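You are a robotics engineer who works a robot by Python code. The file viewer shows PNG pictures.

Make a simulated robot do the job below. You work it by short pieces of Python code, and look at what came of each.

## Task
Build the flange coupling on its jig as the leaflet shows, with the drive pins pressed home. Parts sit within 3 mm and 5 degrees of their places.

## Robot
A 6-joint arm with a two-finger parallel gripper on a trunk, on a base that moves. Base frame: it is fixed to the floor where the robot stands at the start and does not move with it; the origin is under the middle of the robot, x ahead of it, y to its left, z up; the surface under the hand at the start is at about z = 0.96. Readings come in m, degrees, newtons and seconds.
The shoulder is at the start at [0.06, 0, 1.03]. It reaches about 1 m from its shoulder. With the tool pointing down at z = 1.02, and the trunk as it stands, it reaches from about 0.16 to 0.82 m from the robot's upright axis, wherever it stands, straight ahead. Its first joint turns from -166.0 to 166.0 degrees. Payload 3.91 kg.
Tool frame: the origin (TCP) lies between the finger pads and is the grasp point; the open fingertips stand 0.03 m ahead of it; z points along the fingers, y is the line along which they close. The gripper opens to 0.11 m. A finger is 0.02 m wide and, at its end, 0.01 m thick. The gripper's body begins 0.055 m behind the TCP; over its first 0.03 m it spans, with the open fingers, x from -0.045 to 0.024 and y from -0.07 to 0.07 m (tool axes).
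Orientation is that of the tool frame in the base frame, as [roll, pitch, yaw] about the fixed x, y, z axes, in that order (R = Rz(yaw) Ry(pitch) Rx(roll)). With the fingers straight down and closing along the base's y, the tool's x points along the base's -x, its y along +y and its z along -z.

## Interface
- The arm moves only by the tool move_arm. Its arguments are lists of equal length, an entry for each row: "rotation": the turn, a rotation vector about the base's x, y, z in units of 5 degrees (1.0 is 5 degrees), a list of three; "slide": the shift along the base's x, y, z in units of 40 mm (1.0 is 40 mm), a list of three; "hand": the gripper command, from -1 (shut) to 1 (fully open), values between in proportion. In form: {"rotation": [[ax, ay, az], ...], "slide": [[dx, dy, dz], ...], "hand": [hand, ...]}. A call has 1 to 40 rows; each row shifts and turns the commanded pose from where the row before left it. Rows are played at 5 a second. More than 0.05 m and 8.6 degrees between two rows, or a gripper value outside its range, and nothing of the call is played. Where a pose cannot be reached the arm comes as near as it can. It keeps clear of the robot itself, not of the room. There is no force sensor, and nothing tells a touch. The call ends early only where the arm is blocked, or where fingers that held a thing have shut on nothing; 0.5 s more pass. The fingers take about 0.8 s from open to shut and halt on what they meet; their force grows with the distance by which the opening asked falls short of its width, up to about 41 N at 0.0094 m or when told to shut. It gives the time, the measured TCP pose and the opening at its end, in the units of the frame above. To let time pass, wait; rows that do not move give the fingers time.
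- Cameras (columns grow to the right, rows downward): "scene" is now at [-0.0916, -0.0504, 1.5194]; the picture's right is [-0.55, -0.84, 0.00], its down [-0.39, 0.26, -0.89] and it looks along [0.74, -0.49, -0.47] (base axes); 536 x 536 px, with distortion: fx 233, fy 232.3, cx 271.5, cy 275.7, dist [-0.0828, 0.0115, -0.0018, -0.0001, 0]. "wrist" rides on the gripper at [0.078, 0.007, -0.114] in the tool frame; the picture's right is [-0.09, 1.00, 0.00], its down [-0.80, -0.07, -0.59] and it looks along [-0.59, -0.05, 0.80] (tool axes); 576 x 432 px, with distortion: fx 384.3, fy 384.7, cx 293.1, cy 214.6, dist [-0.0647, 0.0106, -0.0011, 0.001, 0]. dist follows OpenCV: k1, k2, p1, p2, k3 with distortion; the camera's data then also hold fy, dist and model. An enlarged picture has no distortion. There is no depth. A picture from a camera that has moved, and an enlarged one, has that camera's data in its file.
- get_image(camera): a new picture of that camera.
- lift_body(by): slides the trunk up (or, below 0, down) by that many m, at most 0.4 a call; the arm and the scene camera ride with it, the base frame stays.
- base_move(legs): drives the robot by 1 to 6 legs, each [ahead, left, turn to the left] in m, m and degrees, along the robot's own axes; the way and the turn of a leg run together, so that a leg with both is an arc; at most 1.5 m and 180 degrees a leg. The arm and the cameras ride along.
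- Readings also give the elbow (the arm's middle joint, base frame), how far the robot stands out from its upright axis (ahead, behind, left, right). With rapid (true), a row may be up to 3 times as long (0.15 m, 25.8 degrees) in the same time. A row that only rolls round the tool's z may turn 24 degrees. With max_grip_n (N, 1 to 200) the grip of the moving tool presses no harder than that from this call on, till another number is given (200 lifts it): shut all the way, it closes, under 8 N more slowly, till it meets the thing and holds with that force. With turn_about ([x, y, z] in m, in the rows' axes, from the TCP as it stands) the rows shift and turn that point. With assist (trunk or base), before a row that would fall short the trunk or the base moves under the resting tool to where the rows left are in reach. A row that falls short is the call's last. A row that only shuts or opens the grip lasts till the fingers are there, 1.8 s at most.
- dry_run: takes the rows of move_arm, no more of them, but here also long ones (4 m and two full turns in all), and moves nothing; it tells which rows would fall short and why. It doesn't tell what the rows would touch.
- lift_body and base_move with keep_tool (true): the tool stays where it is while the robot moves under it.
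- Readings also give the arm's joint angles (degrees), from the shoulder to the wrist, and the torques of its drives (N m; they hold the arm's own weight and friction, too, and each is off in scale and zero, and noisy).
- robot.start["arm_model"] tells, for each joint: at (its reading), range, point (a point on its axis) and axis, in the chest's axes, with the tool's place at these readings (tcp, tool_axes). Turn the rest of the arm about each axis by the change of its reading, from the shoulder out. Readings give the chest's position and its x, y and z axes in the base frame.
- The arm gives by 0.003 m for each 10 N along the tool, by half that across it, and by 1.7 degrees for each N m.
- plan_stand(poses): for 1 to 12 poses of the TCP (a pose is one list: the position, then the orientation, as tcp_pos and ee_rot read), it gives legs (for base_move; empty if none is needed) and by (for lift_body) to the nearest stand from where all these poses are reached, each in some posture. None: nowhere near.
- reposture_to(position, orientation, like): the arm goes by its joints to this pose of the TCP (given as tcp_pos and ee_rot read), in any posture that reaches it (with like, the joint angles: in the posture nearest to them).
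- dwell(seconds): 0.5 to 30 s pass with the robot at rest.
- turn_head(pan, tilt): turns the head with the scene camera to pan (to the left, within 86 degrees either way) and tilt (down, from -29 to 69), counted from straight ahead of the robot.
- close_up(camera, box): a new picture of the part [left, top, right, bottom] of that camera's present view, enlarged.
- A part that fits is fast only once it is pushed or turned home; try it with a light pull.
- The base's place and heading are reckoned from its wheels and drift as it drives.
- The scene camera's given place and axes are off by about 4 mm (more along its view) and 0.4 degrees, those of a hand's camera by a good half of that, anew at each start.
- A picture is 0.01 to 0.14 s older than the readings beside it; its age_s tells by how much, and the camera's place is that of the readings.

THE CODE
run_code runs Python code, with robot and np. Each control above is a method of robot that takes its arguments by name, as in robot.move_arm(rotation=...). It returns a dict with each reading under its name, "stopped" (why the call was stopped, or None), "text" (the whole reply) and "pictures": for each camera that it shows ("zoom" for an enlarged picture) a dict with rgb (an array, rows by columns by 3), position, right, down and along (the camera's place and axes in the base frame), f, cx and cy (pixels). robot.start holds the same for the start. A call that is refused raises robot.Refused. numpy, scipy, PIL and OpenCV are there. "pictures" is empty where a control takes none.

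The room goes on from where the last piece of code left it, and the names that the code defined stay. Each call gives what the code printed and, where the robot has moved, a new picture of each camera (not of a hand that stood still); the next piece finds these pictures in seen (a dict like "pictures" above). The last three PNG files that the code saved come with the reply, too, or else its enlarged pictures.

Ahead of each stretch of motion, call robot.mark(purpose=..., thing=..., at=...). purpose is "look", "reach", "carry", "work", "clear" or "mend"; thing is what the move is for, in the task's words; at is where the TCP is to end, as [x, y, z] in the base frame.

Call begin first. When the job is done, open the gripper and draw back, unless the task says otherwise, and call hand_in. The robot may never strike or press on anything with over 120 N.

Request:
begin()

```text
The code runs in /workdir/runs/start0.
time: 0.0
tcp_pos: [0.5059, 0.0489, 1.1282]
ee_rot: [180.0, -0.1, -180.0]
grip_width: 0.11
joint angles: [-14.6, 19.9, 0.0, 81.1, 0.0, 79.0, 14.6]
joint torques: [-0.67, -16.42, 0.31, -8.81, -0.93, 0.06, -0.09]
elbow: [0.158, 0.0282, 1.4507]
trunk travel left (down, up): [-0.445, 0.095]
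robot x, y, heading: [-0.0002, 0.0002, -0.1]
stands out: [0.551, 0.28, 0.28, 0.28]
chest position: [-0.0, 0.0005, 1.0296]
chest axes: [[1.0, 0.0, -0.0008], [0.0, 1.0, -0.0002], [0.0008, 0.0002, 1.0]]
head pan, tilt: [-33.3, 27.7]
at 0 s; pictures: scene, wrist
```

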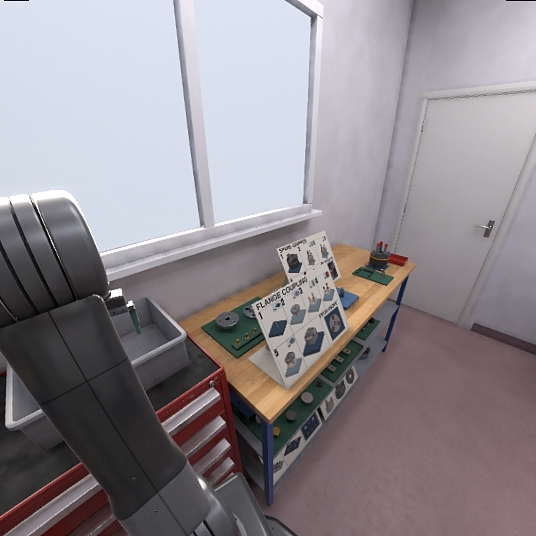

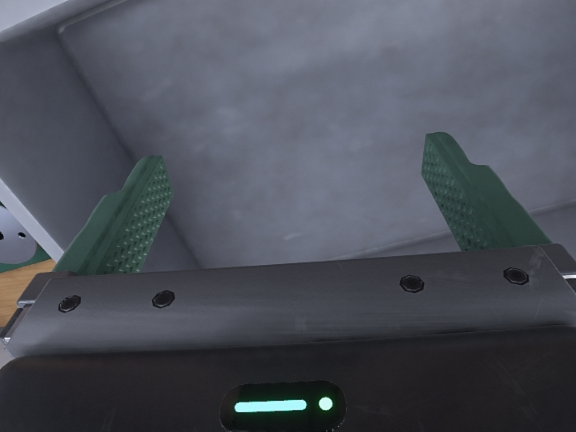

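```python
from PIL import Image
import cv2
print({k:v for k,v in robot.start.items() if k not in('pictures',)})
def save(p,name): Image.fromarray(p['rgb']).save(name)
r=robot.close_up(camera='scene',box=[245,265,365,395]); save(r['pictures']['zoom'],'a.png')
print(r['text']); print({k:v for k,v in r['pictures']['zoom'].items() if k!='rgb'})
r=robot.close_up(camera='scene',box=[195,280,285,370]); save(r['pictures']['zoom'],'b.png')
r=robot.close_up(camera='scene',box=[265,210,415,330]); save(r['pictures']['zoom'],'c.png')
```

```text
{'stopped': None, 'text': 'time: 0.0\ntcp_pos: [0.5059, 0.0489, 1.1282]\nee_rot: [180.0, -0.1, -180.0]\ngrip_width: 0.11\njoint angles: [-14.6, 19.9, 0.0, 81.1, 0.0, 79.0, 14.6]\njoint torques: [-0.67, -16.42, 0.31, -8.81, -0.93, 0.06, -0.09]\nelbow: [0.158, 0.0282, 1.4507]\ntrunk travel left (down, up): [-0.445, 0.095]\nrobot x, y, heading: [-0.0002, 0.0002, -0.1]\nstands out: [0.551, 0.28, 0.28, 0.28]\nchest position: [-0.0, 0.0005, 1.0296]\nchest axes: [[1.0, 0.0, -0.0008], [0.0, 1.0, -0.0002], [0.0008, 0.0002, 1.0]]\nhead pan, tilt: [-33.3, 27.7]', 'time': 0.0, 'tcp_pos': [0.5059, 0.0489, 1.1282], 'ee_rot': [180.0, -0.1, -180.0], 'grip_width': 0.11, 'joint angles': [-14.6, 19.9, 0.0, 81.1, 0.0, 79.0, 14.6], 'joint torques': [-0.67, -16.42, 0.31, -8.81, -0.93, 0.06, -0.09], 'elbow': [0.158, 0.0282, 1.4507], 'trunk travel left (down, up)': [-0.445, 0.095], 'robot x, y, heading': [-0.0002, 0.0002, -0.1], 'stands out': [0.551, 0.28, 0.28, 0.28], 'chest position': [-0.0, 0.0005, 1.0296], 'chest axes': [[1.0, 0.0, -0.0008], [0.0, 1.0, -0.0002], [0.0008, 0.0002, 1.0]], 'head pan, tilt': [-33.3, 27.7], 'arm_model': {'at': [-14.64, 19.89, 0.0, 81.11, 0.0, 79.0, 14.65], 'range': [[-164.0, 164.0], [-84.0, 118.0], [0.0, 0.0], [2.0, 152.0], [-164.0,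 164.0], [-115.0, 115.0], [-172.0, 172.0]], 'point': [[0.0594, -0.0002, -0.1798], [0.0592, -0.0002, 0.0002], [0.1016, 0.0108, 0.1215], [0.1549, 0.0248, 0.4216], [0.2552, 0.051, 0.3506], [0.5041, 0.0487, 0.3041], [0.5042, 0.0487, 0.2341]], 'axis': [[0.0008, 0.0002, -1.0], [-0.2528, 0.9675, 0.0], [0.0, 0.0, 0.0], [-0.2528, 0.9675, 0.0], [0.9499, 0.2482, -0.19], [-0.2528, 0.9675, 0.0], [0.0009, 0.0002, -1.0]], 'slides': [False, False, False, False, False, False, False], 'tcp': [0.5043, 0.0488, 0.0991], 'tool_axes': [[-1.0, 0.0001, -0.0009], [0.0001, 1.0, 0.0002], [0.0009, 0.0002, -1.0]]}}
3.96 times; it has an f, cx and cy of its own
{'position': array([-0.0916, -0.0504,  1.5194]), 'right': array([-5.491e-01, -8.357e-01,  6.000e-04]), 'down': array([-0.3895,  0.2553, -0.885 ]), 'along': array([ 0.7394, -0.4862, -0.4657]), 'f': 923.0, 'cx': 129.2, 'cy': 42.7, 'age_s': 0.036}
at 0 s; pictures: a.png, b.png, c.png
```

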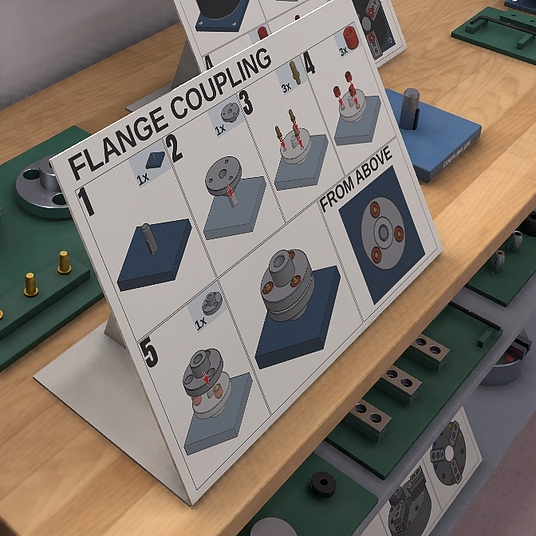

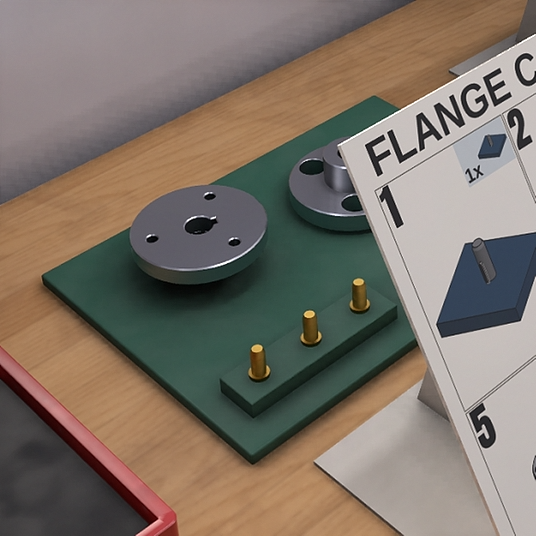

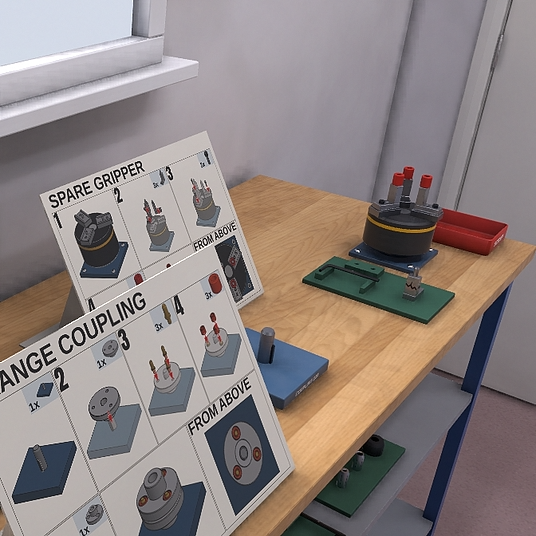

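```python
def zoom(box,name,cam='scene',up=2):
    r=robot.close_up(camera=cam,box=box); p=r['pictures']['zoom']
    im=Image.fromarray(p['rgb']); 
    im.resize((im.width*up,im.height*up),Image.LANCZOS).save(name); return p
z1=zoom([270,275,340,345],'a.png')
z2=zoom([272,315,347,390],'b.png')
z3=zoom([205,295,275,365],'c.png')
```

```text
at 0 s; pictures: a.png, b.png, c.png
```

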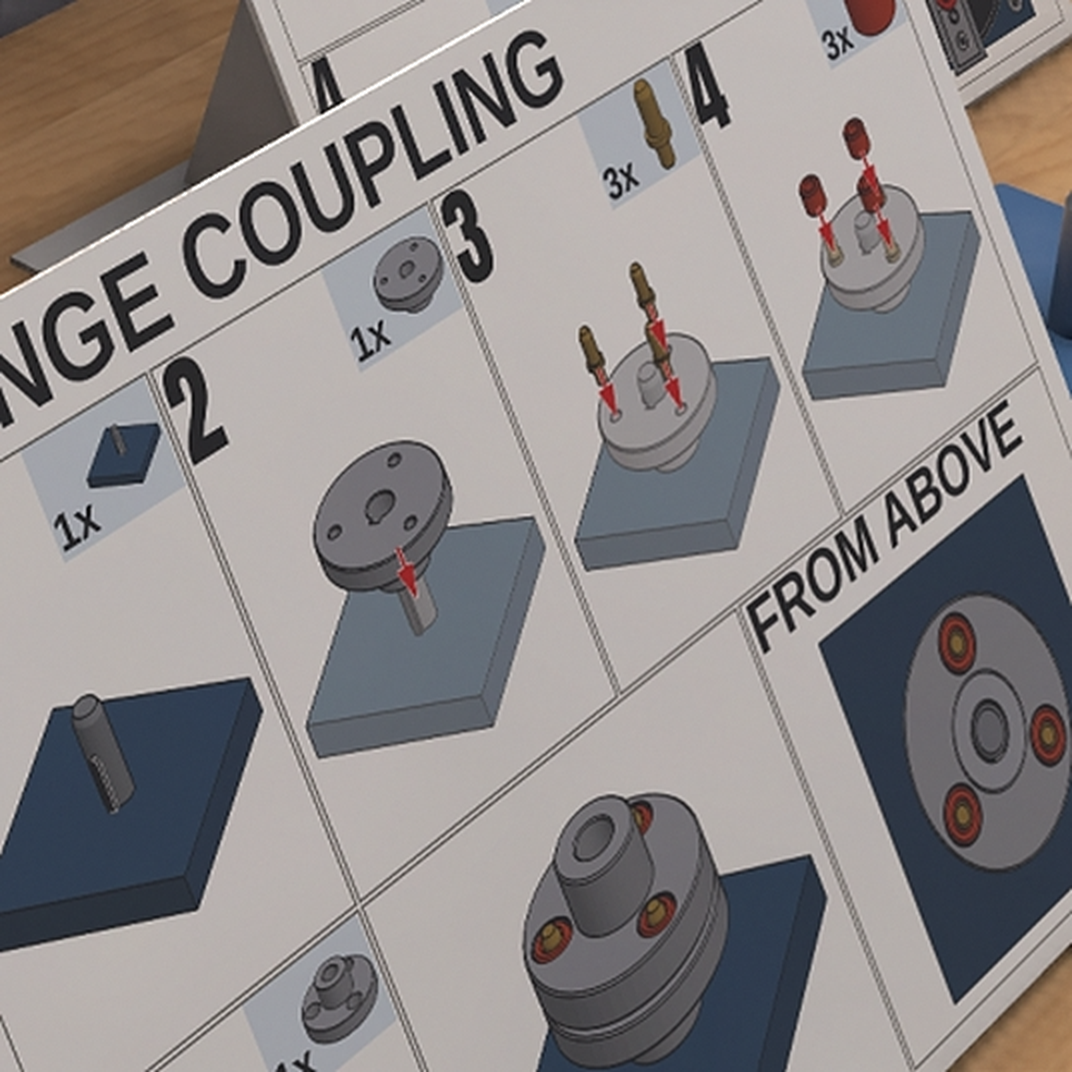

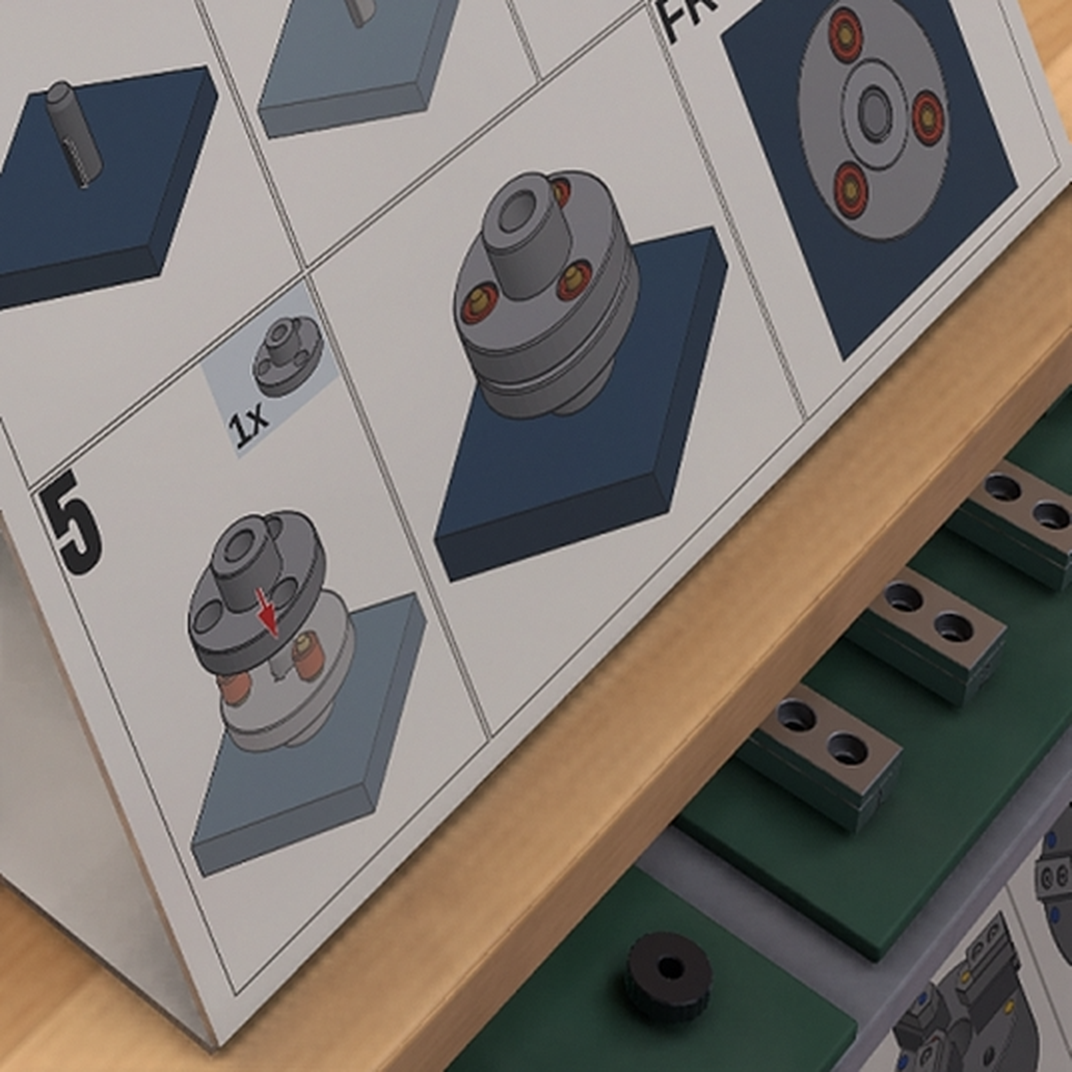

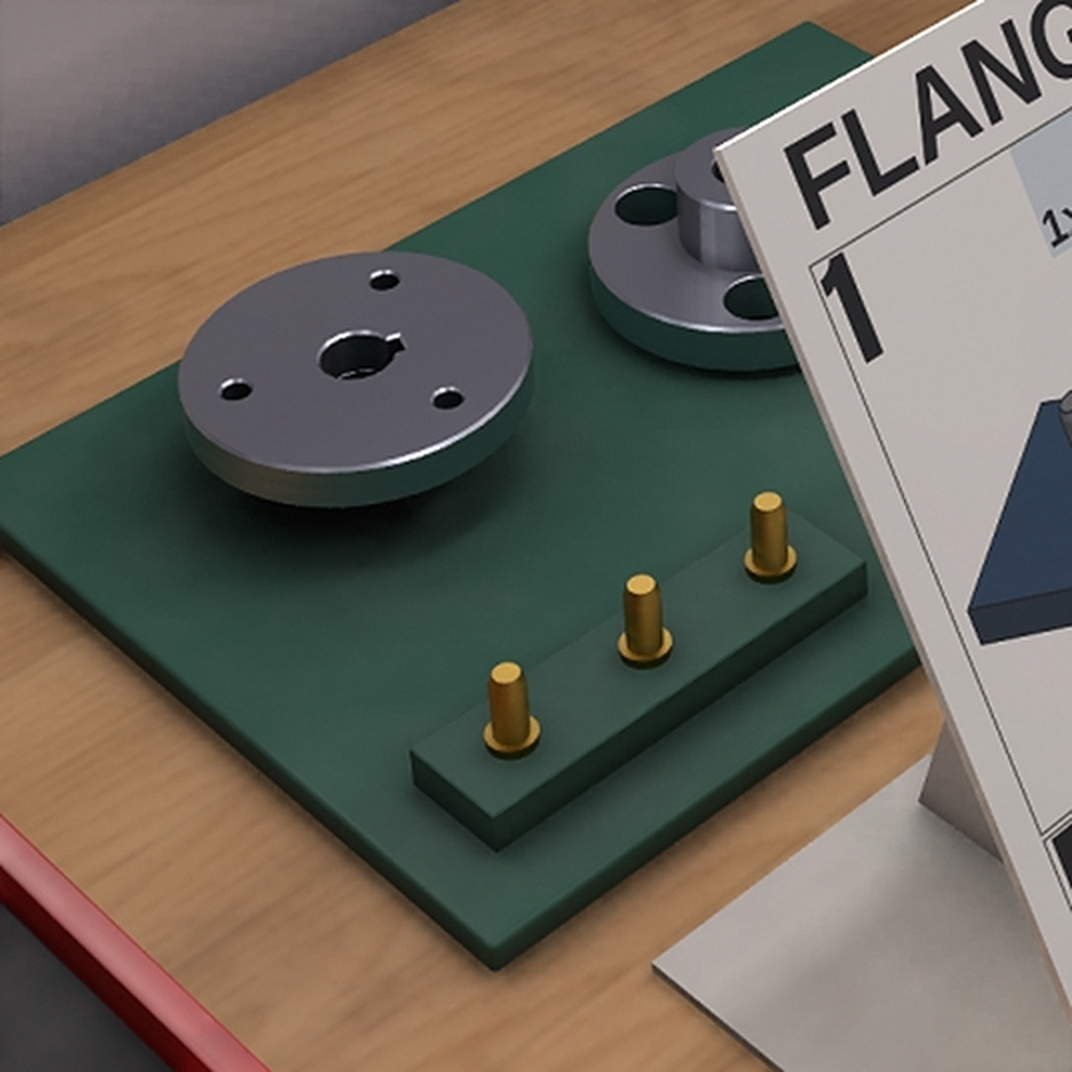

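```python
S0=robot.start['pictures']['scene']; print({k:v for k,v in S0.items() if k!='rgb'})
W0=robot.start['pictures']['wrist']; print({k:v for k,v in W0.items() if k!='rgb'})
def KD(p):
    K=np.array([[p['f'],0,p['cx']],[0,p.get('fy',p['f']),p['cy']],[0,0,1.]]); D=np.array(p.get('dist',[0]*5),float)
    return K,D
def Rc(p):
    R=np.stack([p['right'],p['down'],p['along']],1); u,s,vt=np.linalg.svd(R); return u@vt
def ray(p,u,v):
    K,D=KD(p)
    x=cv2.undistortPointsIter(np.array([[[u,v]]],float),K,D,None,None,(3,100,1e-9))[0,0]
    d=Rc(p)@np.array([x[0],x[1],1]); return np.array(p['position']),d/np.linalg.norm(d)
def hit(p,u,v,z):
    o,d=ray(p,u,v); return o+d*(z-o[2])/d[2]
def proj(p,P):
    K,D=KD(p); P=np.atleast_2d(np.array(P,float)); X=(P-p['position'])@Rc(p)
    return cv2.projectPoints(X,np.zeros(3),np.zeros(3),K,D)[0][:,0]
np.set_printoptions(precision=4,suppress=True)
print('foot',hit(S0,270,503,0),hit(S0,384,351,0))
for z in(.7,.75,.8,.85,.9):
    print(z,'corner',hit(S0,270,421,z),hit(S0,415,263,z),hit(S0,337,243,z),hit(S0,180,320,z),'leg',hit(S0,268,428,z-.03))
zoom([150,300,400,536],'a.png')
zoom([0,180,260,440],'b.png')
```

```text
{'position': array([-0.0916, -0.0504,  1.5194]), 'right': array([-5.491e-01, -8.357e-01,  6.000e-04]), 'down': array([-0.3895,  0.2553, -0.885 ]), 'along': array([ 0.7394, -0.4862, -0.4657]), 'f': 233.0, 'cx': 271.5, 'cy': 275.7, 'fy': 232.3, 'dist': array([-0.0828,  0.0115, -0.0018, -0.0001,  0.    ]), 'model': 'radial', 'age_s': 0.036}
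{'position': array([0.4291, 0.0562, 1.2433]), 'right': array([8.660e-02, 9.962e-01, 8.000e-04]), 'down': array([ 0.8019, -0.0703,  0.5934]), 'along': array([ 0.5912, -0.0507, -0.805 ]), 'f': 384.3, 'cx': 293.1, 'cy': 214.6, 'fy': 384.7, 'dist': array([-0.0647,  0.0106, -0.0011,  0.001 ,  0.    ]), 'model': 'radial', 'age_s': 0.046}
foot [ 0.2596 -0.2734  0.    ] [ 0.5784 -1.6796  0.    ]
0.7 corner [ 0.2946 -0.2985  0.7   ] [ 0.7195 -2.0832  0.7   ] [ 1.4478 -1.8792  0.7   ] [ 1.0428 -0.1826  0.7   ] leg [ 0.2911 -0.2877  0.67  ]
0.75 corner [ 0.2711 -0.2834  0.75  ] [ 0.67   -1.9591  0.75  ] [ 1.3539 -1.7676  0.75  ] [ 0.9735 -0.1745  0.75  ] leg [ 0.2685 -0.2737  0.72  ]
0.8 corner [ 0.2475 -0.2682  0.8   ] [ 0.6205 -1.8351  0.8   ] [ 1.2599 -1.656   0.8   ] [ 0.9043 -0.1665  0.8   ] leg [ 0.246  -0.2597  0.77  ]
0.85 corner [ 0.2239 -0.2531  0.85  ] [ 0.571  -1.7111  0.85  ] [ 1.166  -1.5444  0.85  ] [ 0.8351 -0.1584  0.85  ] leg [ 0.2235 -0.2458  0.82  ]
0.9 corner [ 0.2004 -0.238   0.9   ] [ 0.5215 -1.587   0.9   ] [ 1.0721 -1.4328  0.9   ] [ 0.7659 -0.1503  0.9   ] leg [ 0.201  -0.2318  0.87  ]
at 0 s; pictures: a.png, b.png
```

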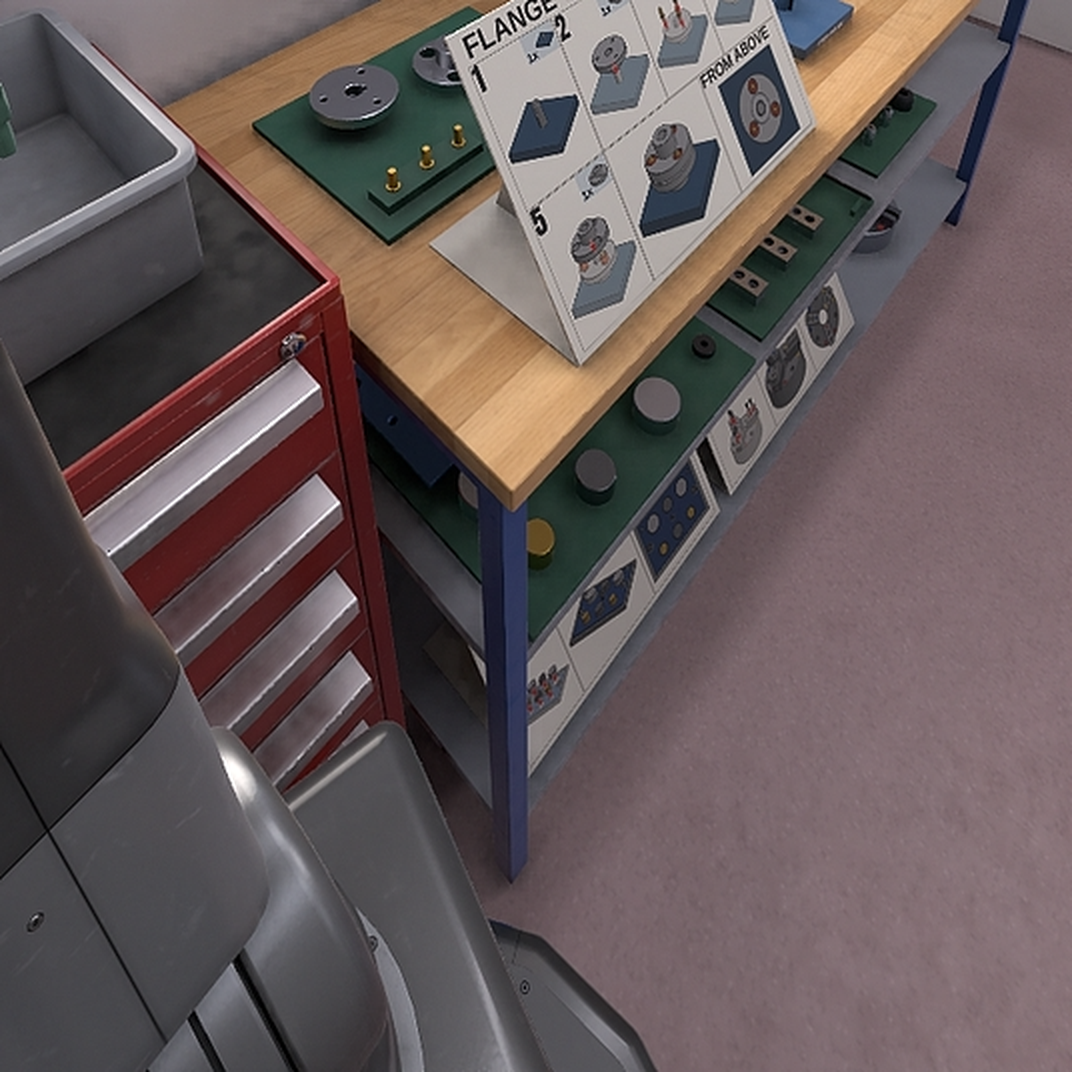

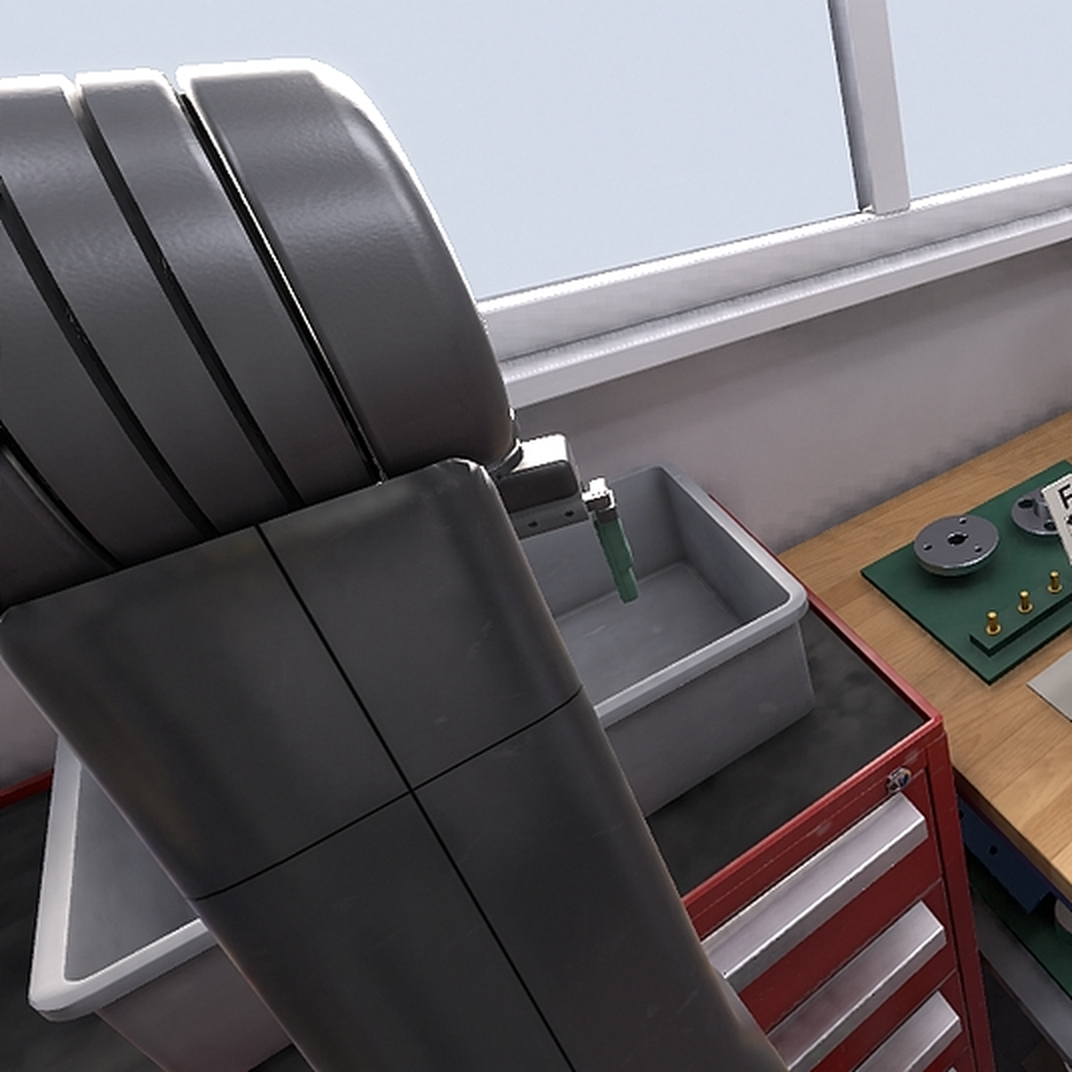

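```python
zb=0.8
print('flange',hit(S0,228,318,zb+.04),'upper',hit(S0,253,306,zb+.05),'pin',hit(S0,247,337,zb+.02),'jig',hit(S0,340,299,zb+.02))
print('mat',hit(S0,202,327,zb),hit(S0,237,358,zb),hit(S0,258,296,zb))
print('leaflet bottom',hit(S0,287,389,zb),hit(S0,348,327,zb),'foot',hit(S0,248,358,zb))
for z in (1.0,1.05,1.1): print(z,hit(S0,251,305,z),hit(S0,327,262,z))
print('leaflet2',hit(S0,340,277,zb),hit(S0,270,292,zb))
print('cab',[hit(S0,223,369,z) for z in (.9,.95)])
```

```text
flange [ 0.7426 -0.3559  0.84  ] upper [ 0.7513 -0.4951  0.85  ] pin [ 0.6006 -0.3793  0.82  ] jig [ 0.585  -0.9425  0.82  ]
mat [ 0.7948 -0.2419  0.8   ] [ 0.5342 -0.2973  0.8   ] [ 0.8848 -0.6005  0.8   ]
leaflet bottom [ 0.3108 -0.3799  0.8   ] [ 0.4168 -0.8167  0.8   ] foot [ 0.5104 -0.3343  0.8   ]
1.0 [ 0.5725 -0.3922  1.    ] [ 0.7016 -0.932   1.    ]
1.05 [ 0.5086 -0.3593  1.05  ] [ 0.6252 -0.8471  1.05  ]
1.1 [ 0.4446 -0.3264  1.1   ] [ 0.5489 -0.7622  1.1   ]
leaflet2 [ 0.7866 -1.1696  0.8   ] [ 0.8837 -0.6813  0.8   ]
cab [array([ 0.4291, -0.2032,  0.9   ]), array([ 0.3871, -0.1909,  0.95  ])]
at 0 s; pictures: none, as the robot has not moved
```

```python
def zm(box,cam='scene'):
    return robot.close_up(camera=cam,box=[float(b) for b in box])['pictures']['zoom']
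def zat(P,half=45,cam='scene',ref=None):
    if ref is None: ref=robot.get_image(camera=cam)['pictures'][cam]
    u,v=proj(ref,P)[0]; H,W=ref['rgb'].shape[:2]; hw=half; hh=half*H/W
    u=np.clip(u,hw,W-hw); v=np.clip(v,hh,H-hh)
    return zm([u-hw,v-hh,u+hw,v+hh],cam)
def show(p,name,up=2):
    im=Image.fromarray(p['rgb'] if isinstance(p,dict) else p); im.resize((int(im.width*up),int(im.height*up)),Image.LANCZOS).save(name)
pts0={'mat':[0.68,-0.38,0.83],'jig':[0.585,-0.94,0.9],'corner':[0.3,-0.33,0.8],'leaf':[0.44,-0.55,0.95]}
A={k:zat(v) for k,v in pts0.items()}
robot.mark(purpose='reach',thing='lower flange',at=[0.506,0.049,1.22])
r=robot.lift_body(by=0.093); print(r['text'])
B={k:zat(v) for k,v in pts0.items()}
show(A['mat'],'a.png');show(B['mat'],'b.png');show(B['jig'],'c.png')
```

```text
time: 1.7
tcp_pos: [0.5064, 0.0496, 1.2214]
ee_rot: [180.0, -0.2, -180.0]
grip_width: 0.11
joint angles: [-14.7, 19.9, 0.0, 81.1, 0.0, 79.0, 14.7]
joint torques: [-0.66, -17.4, 0.2, -9.55, -1.02, 0.14, -0.05]
elbow: [0.1561, 0.0261, 1.5453]
trunk travel left (down, up): [-0.538, 0.002]
robot x, y, heading: [-0.0002, 0.0002, -0.1]
stands out: [0.551, 0.28, 0.28, 0.28]
chest position: [0.0008, -0.0001, 1.1229]
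chest axes: [[1.0, 0.0, -0.0008], [0.0, 1.0, -0.0002], [0.0008, 0.0002, 1.0]]
head pan, tilt: [-33.3, 27.7]
at 2 s; pictures: scene, wrist, a.png, b.png, c.png
```

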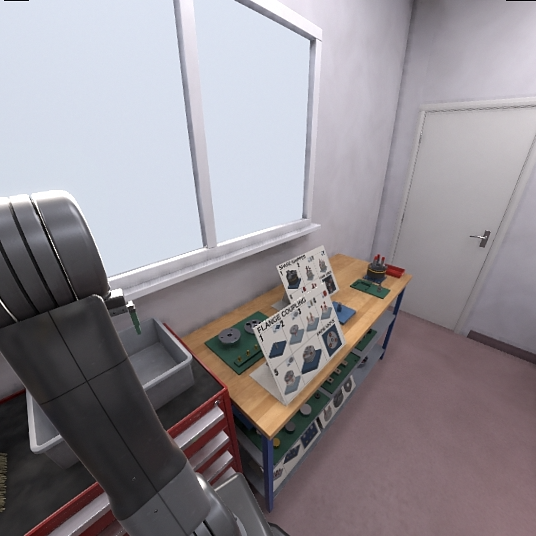

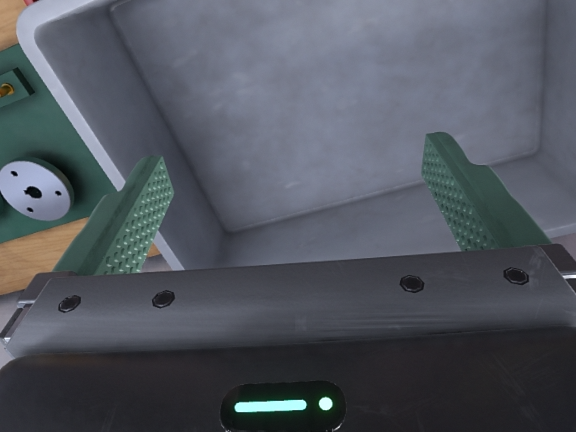

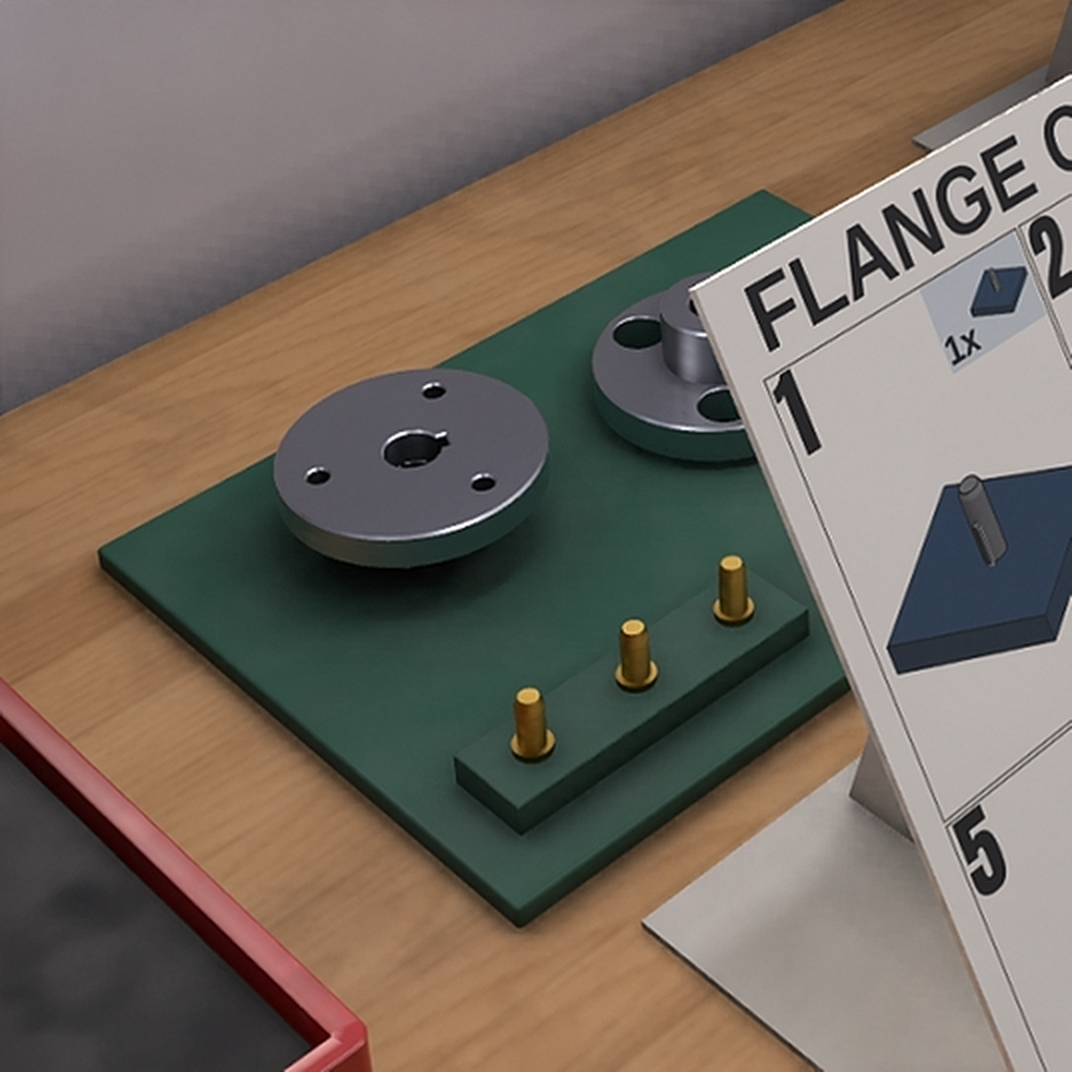

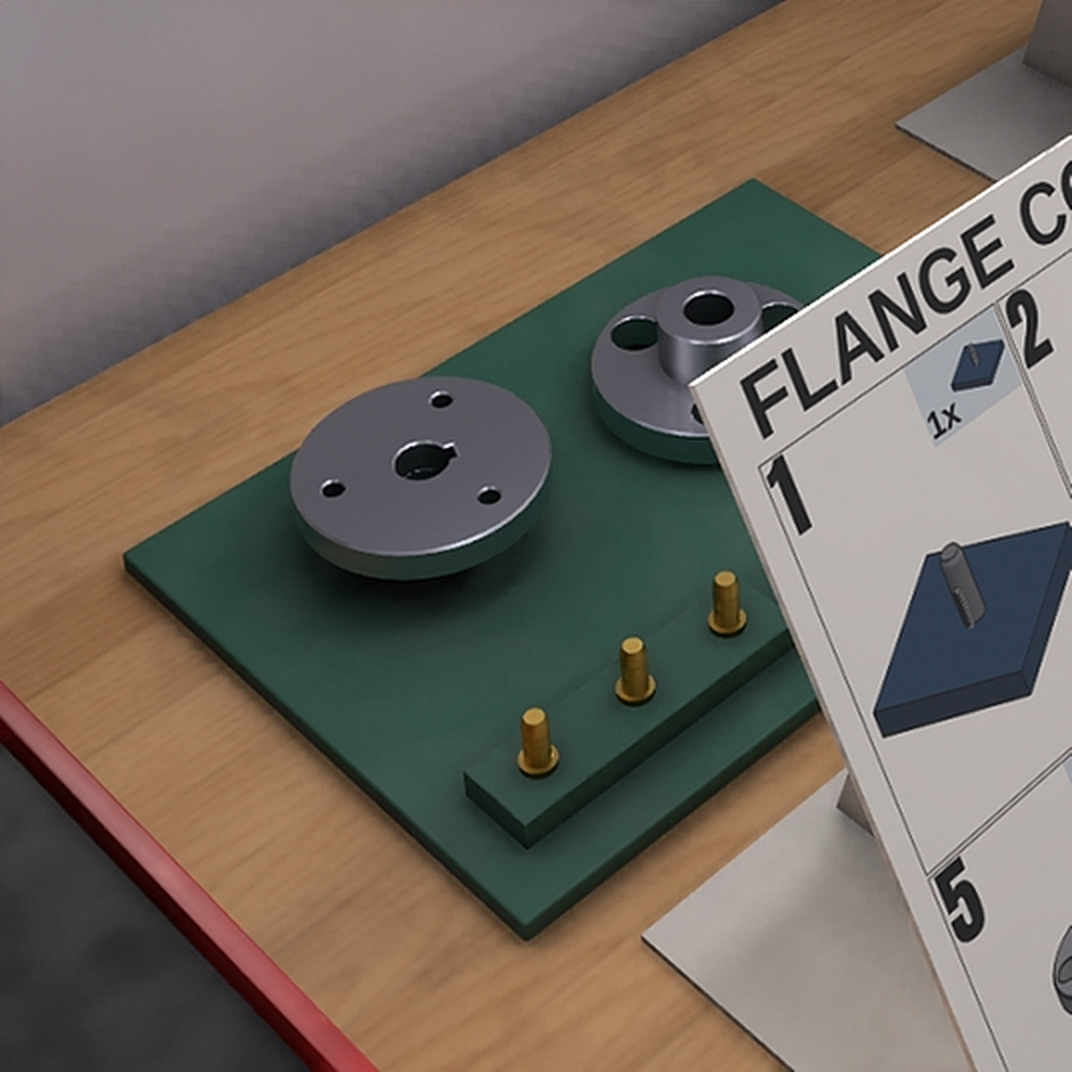

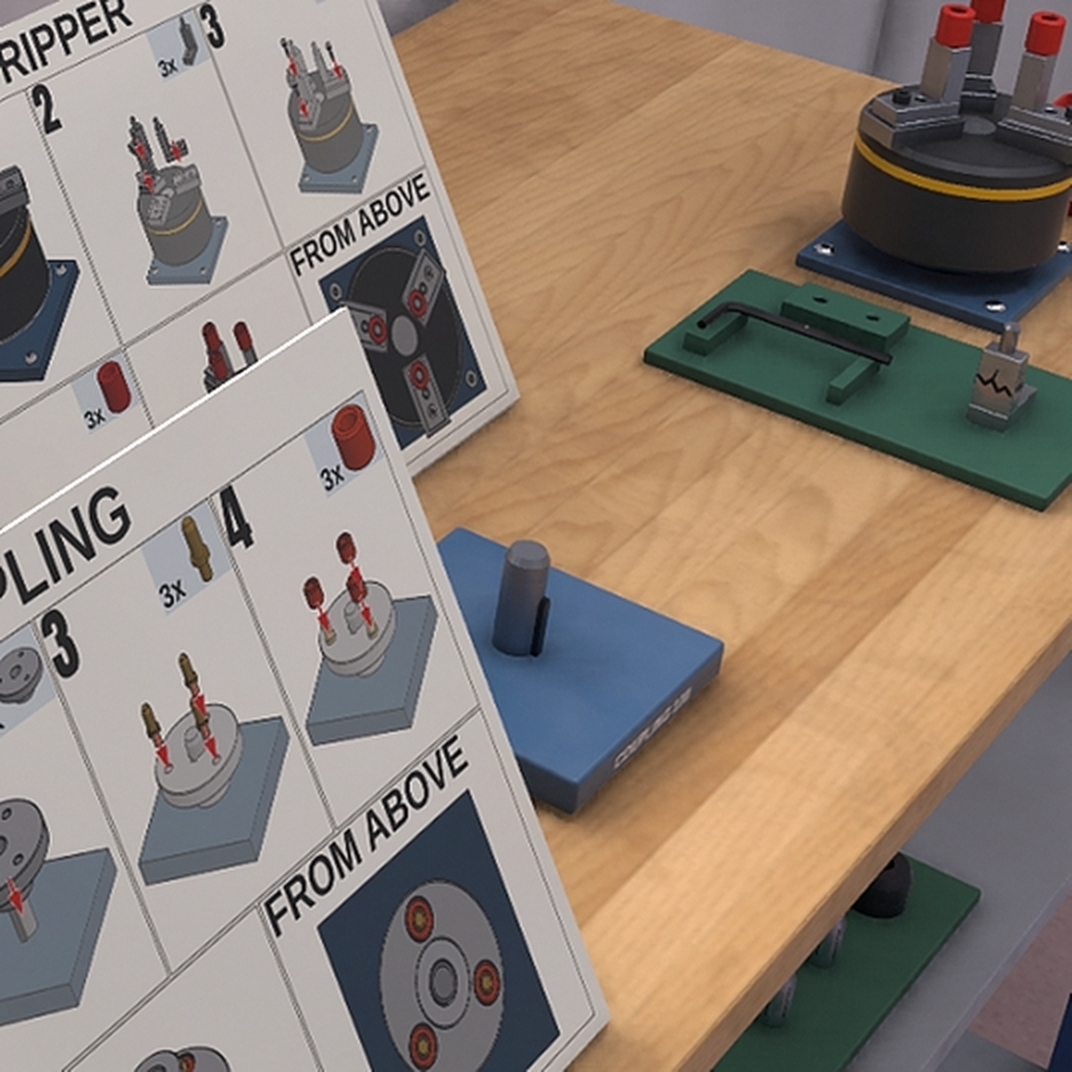

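```python
def tri(obs,verbose=False):
    M=np.zeros((3,3));b=np.zeros(3);rs=[]
    for p,u,v in obs:
        o,d=ray(p,u,v);Q=np.eye(3)-np.outer(d,d);M+=Q;b+=Q@o;rs.append((Q,o))
    X=np.linalg.solve(M,b)
    if verbose: print('  miss mm',[round(1e3*np.linalg.norm(Q@(X-o)),2) for Q,o in rs])
    return X
def o2(p,u,v,up=2): return (p,(u+.5)/up-.5,(v+.5)/up-.5)
S1=seen['scene'];W1=seen['wrist']
print(A['mat']['position'],B['mat']['position'])
for n,a,b in[('h1',(317,476),(333,488)),('h2',(433,389),(441,399)),('h3',(483,481),(489,495)),('pin1',(528,695),(534,716)),('pin3',(731,563),(725,579)),('leafTL',(689,288),(689,382)),('foot',(641,923),(641,937)),('matc',(764,189),(753,178))]:
    print(n,tri([o2(A['mat'],*a),o2(B['mat'],*b)],True))
Wz=zm([0,140,120,230],'wrist'); show(Wz,'a.png')
show(A['jig'],'b.png');show(B['corner'],'c.png')
```

```text
[-0.0916 -0.0504  1.5194] [-0.0915 -0.0503  1.612 ]
  miss mm [np.float64(0.46), np.float64(0.46)]
h1 [ 0.677  -0.293   0.8954]
  miss mm [np.float64(0.23), np.float64(0.23)]
h2 [ 0.6948 -0.3468  0.9008]
  miss mm [np.float64(0.17), np.float64(0.17)]
h3 [ 0.6357 -0.3396  0.9002]
  miss mm [np.float64(0.27), np.float64(0.27)]
pin1 [ 0.532  -0.3069  0.897 ]
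  miss mm [np.float64(0.29), np.float64(0.29)]
pin3 [ 0.553  -0.3947  0.8957]
  miss mm [np.float64(0.3), np.float64(0.3)]
leafTL [ 0.4303 -0.3202  1.1114]
  miss mm [np.float64(0.26), np.float64(0.26)]
foot [ 0.465  -0.3103  0.8528]
  miss mm [np.float64(0.01), np.float64(0.01)]
matc [ 0.803  -0.5525  0.8588]
at 2 s; pictures: a.png, b.png, c.png
```

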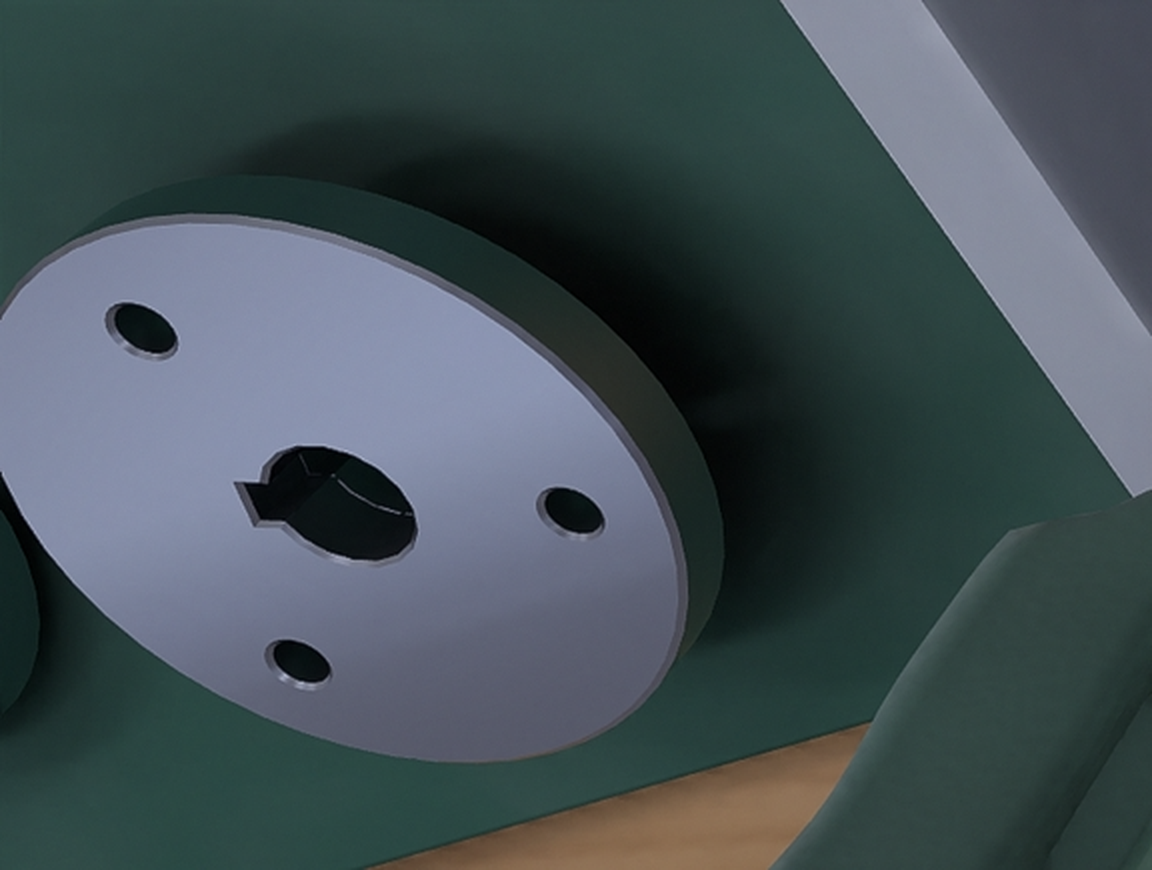

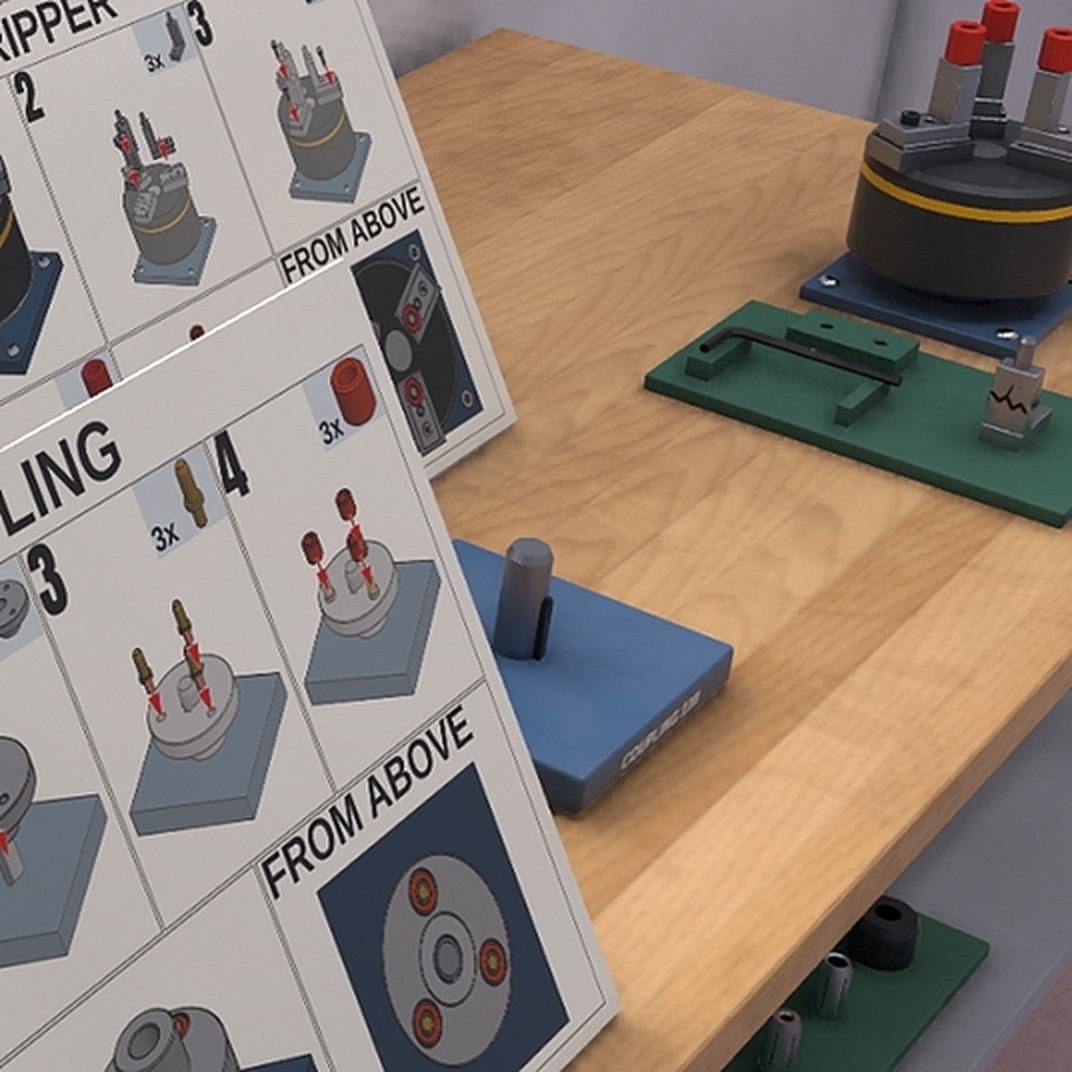

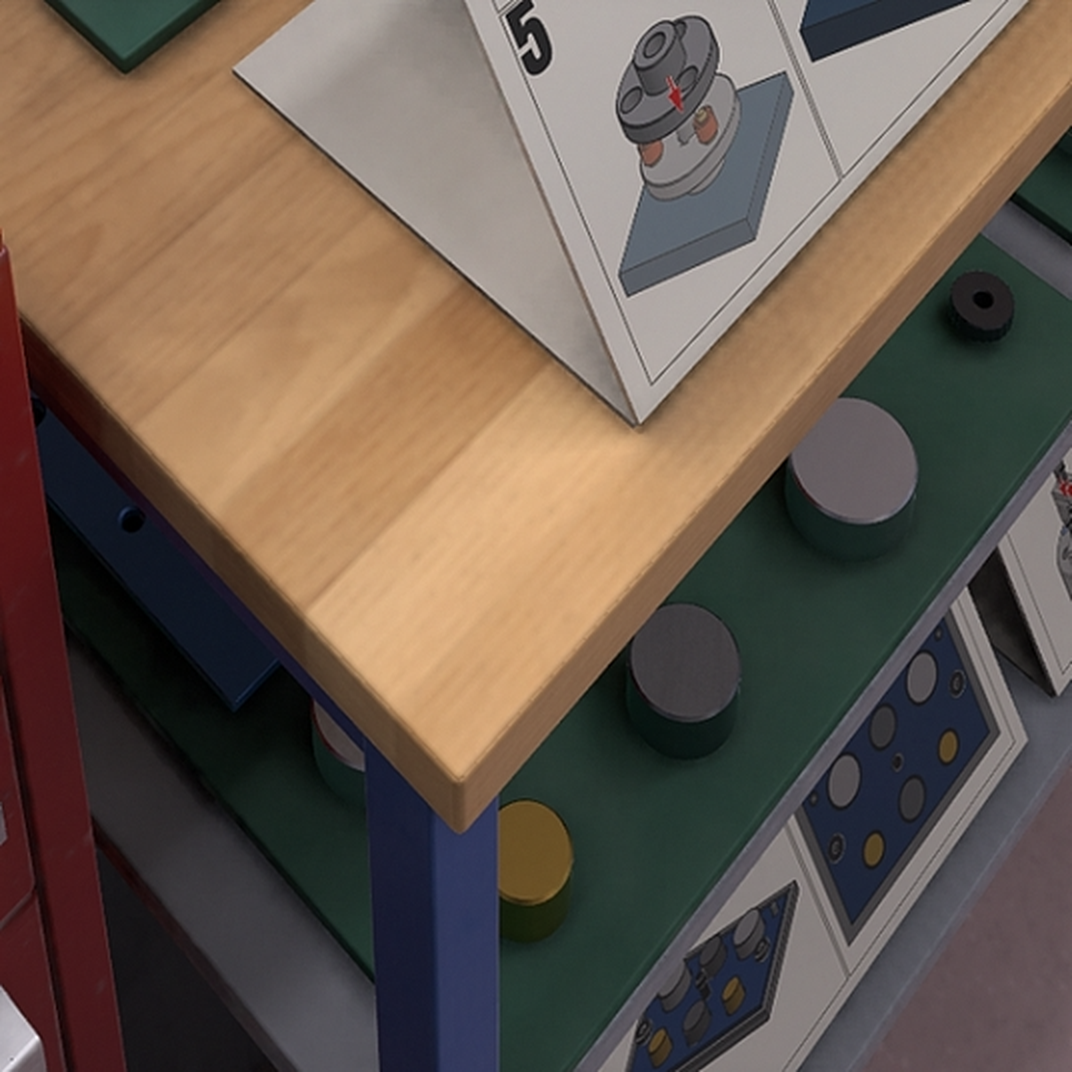

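```python
for n,b,w in[('h1',(333,488),(571,513)),('h2',(441,399),(298,664)),('h3',(489,495),(142,331))]:
    print(n,tri([o2(B['mat'],*b),o2(Wz,*w)],True))
zb=0.85
C0=hit(*o2(B['corner'],458,780),zb); C1=hit(*o2(B['jig'],1071,622),zb); C2=hit(*o2(B['corner'],22,318),zb)
print(C0,C1,C2)
eb=(C1-C0)/np.linalg.norm(C1-C0); ea=np.array([-eb[1],eb[0],0]); print(np.degrees(np.arctan2(ea[1],ea[0])),np.degrees(np.arctan2(*(C2-C0)[1::-1])))
def ab(P): P=np.array(P,float); return np.array([(P-C0)@ea,(P-C0)@eb,P[2]])
def xyz(a,b,z): P=C0+a*ea+b*eb; P[2]=z; return P
P={'leafTL':[0.4303,-0.3202,1.1114],'leafTR':hit(*o2(B['jig'],346,308),1.1114),'leafBL':hit(*o2(B['corner'],638,427),zb),'leafBR':hit(*o2(B['jig'],609,1020),zb),
'shafttop':tri([o2(A['jig'],530,545),o2(B['jig'],527,549)]),'jigc':hit(*o2(B['jig'],573,812),zb),'leaf2BR':hit(*o2(B['jig'],519,402),zb),'leaf2foot':hit(*o2(B['mat'],895,126),zb),
'lower':hit(*o2(B['mat'],421,460),.898),'upper':hit(*o2(B['mat'],708,307),.898),'pin1':[0.532,-0.3069,0.897],'pin3':[0.553,-0.3947,0.8957],'matBR':[0.803,-0.5525,0.8588],'matFL':hit(*o2(B['mat'],527,940),zb),'robot':[0,0,0],'leaf2TR':hit(S1,323,246,1.1114),'leaf2TL':hit(S1,276,265,1.1114)}
for k,v in P.items(): print(k,np.array(v),ab(v))
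```

```text
miss mm [np.float64(3.67), np.float64(3.67)]
h1 [ 0.6849 -0.2973  0.8921]
  miss mm [np.float64(3.66), np.float64(3.66)]
h2 [ 0.7081 -0.353   0.8931]
  miss mm [np.float64(3.71), np.float64(3.71)]
h3 [ 0.6481 -0.3458  0.8924]
[ 0.2276 -0.2538  0.85  ] [ 0.4333 -1.1603  0.85  ] [ 0.4204 -0.2089  0.85  ]
12.78626067961074 13.093806192943758
leafTL [ 0.4303 -0.3202  1.1114] [0.183  0.1097 1.1114]
leafTR [ 0.5244 -0.7332  1.1114] [0.1834 0.5332 1.1114]
leafBL [ 0.2807 -0.3554  0.85  ] [0.0293 0.1108 0.85  ]
leafBR [ 0.3768 -0.7678  0.85  ] [0.0318 0.5343 0.85  ]
shafttop [ 0.5467 -0.8943  0.9272] [0.1695 0.6953 0.9272]
jigc [ 0.4694 -0.8528  0.85  ] [0.1033 0.6377 0.85  ]
leaf2BR [ 0.7184 -1.0937  0.85  ] [0.2928 0.9277 0.85  ]
leaf2foot [ 0.812  -0.6384  0.85  ] [0.4848 0.5044 0.85  ]
lower [ 0.6698 -0.327   0.898 ] [0.4151 0.1693 0.898 ]
upper [ 0.6892 -0.4652  0.898 ] [0.4034 0.3084 0.898 ]
pin1 [ 0.532  -0.3069  0.897 ] [0.2851 0.1192 0.897 ]
pin3 [ 0.553  -0.3947  0.8957] [0.2862 0.2095 0.8957]
matBR [ 0.803  -0.5525  0.8588] [0.495  0.4187 0.8588]
matFL [ 0.4869 -0.279   0.85  ] [0.2473 0.082  0.85  ]
robot [0 0 0] [-0.1658 -0.2978  0.    ]
leaf2TR [ 0.8577 -1.0524  1.1114] [0.4378 0.9183 1.1114]
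leaf2TL [ 0.7882 -0.6559  1.1114] [0.4577 0.5163 1.1114]
at 2 s; pictures: none, as the robot has not moved
```

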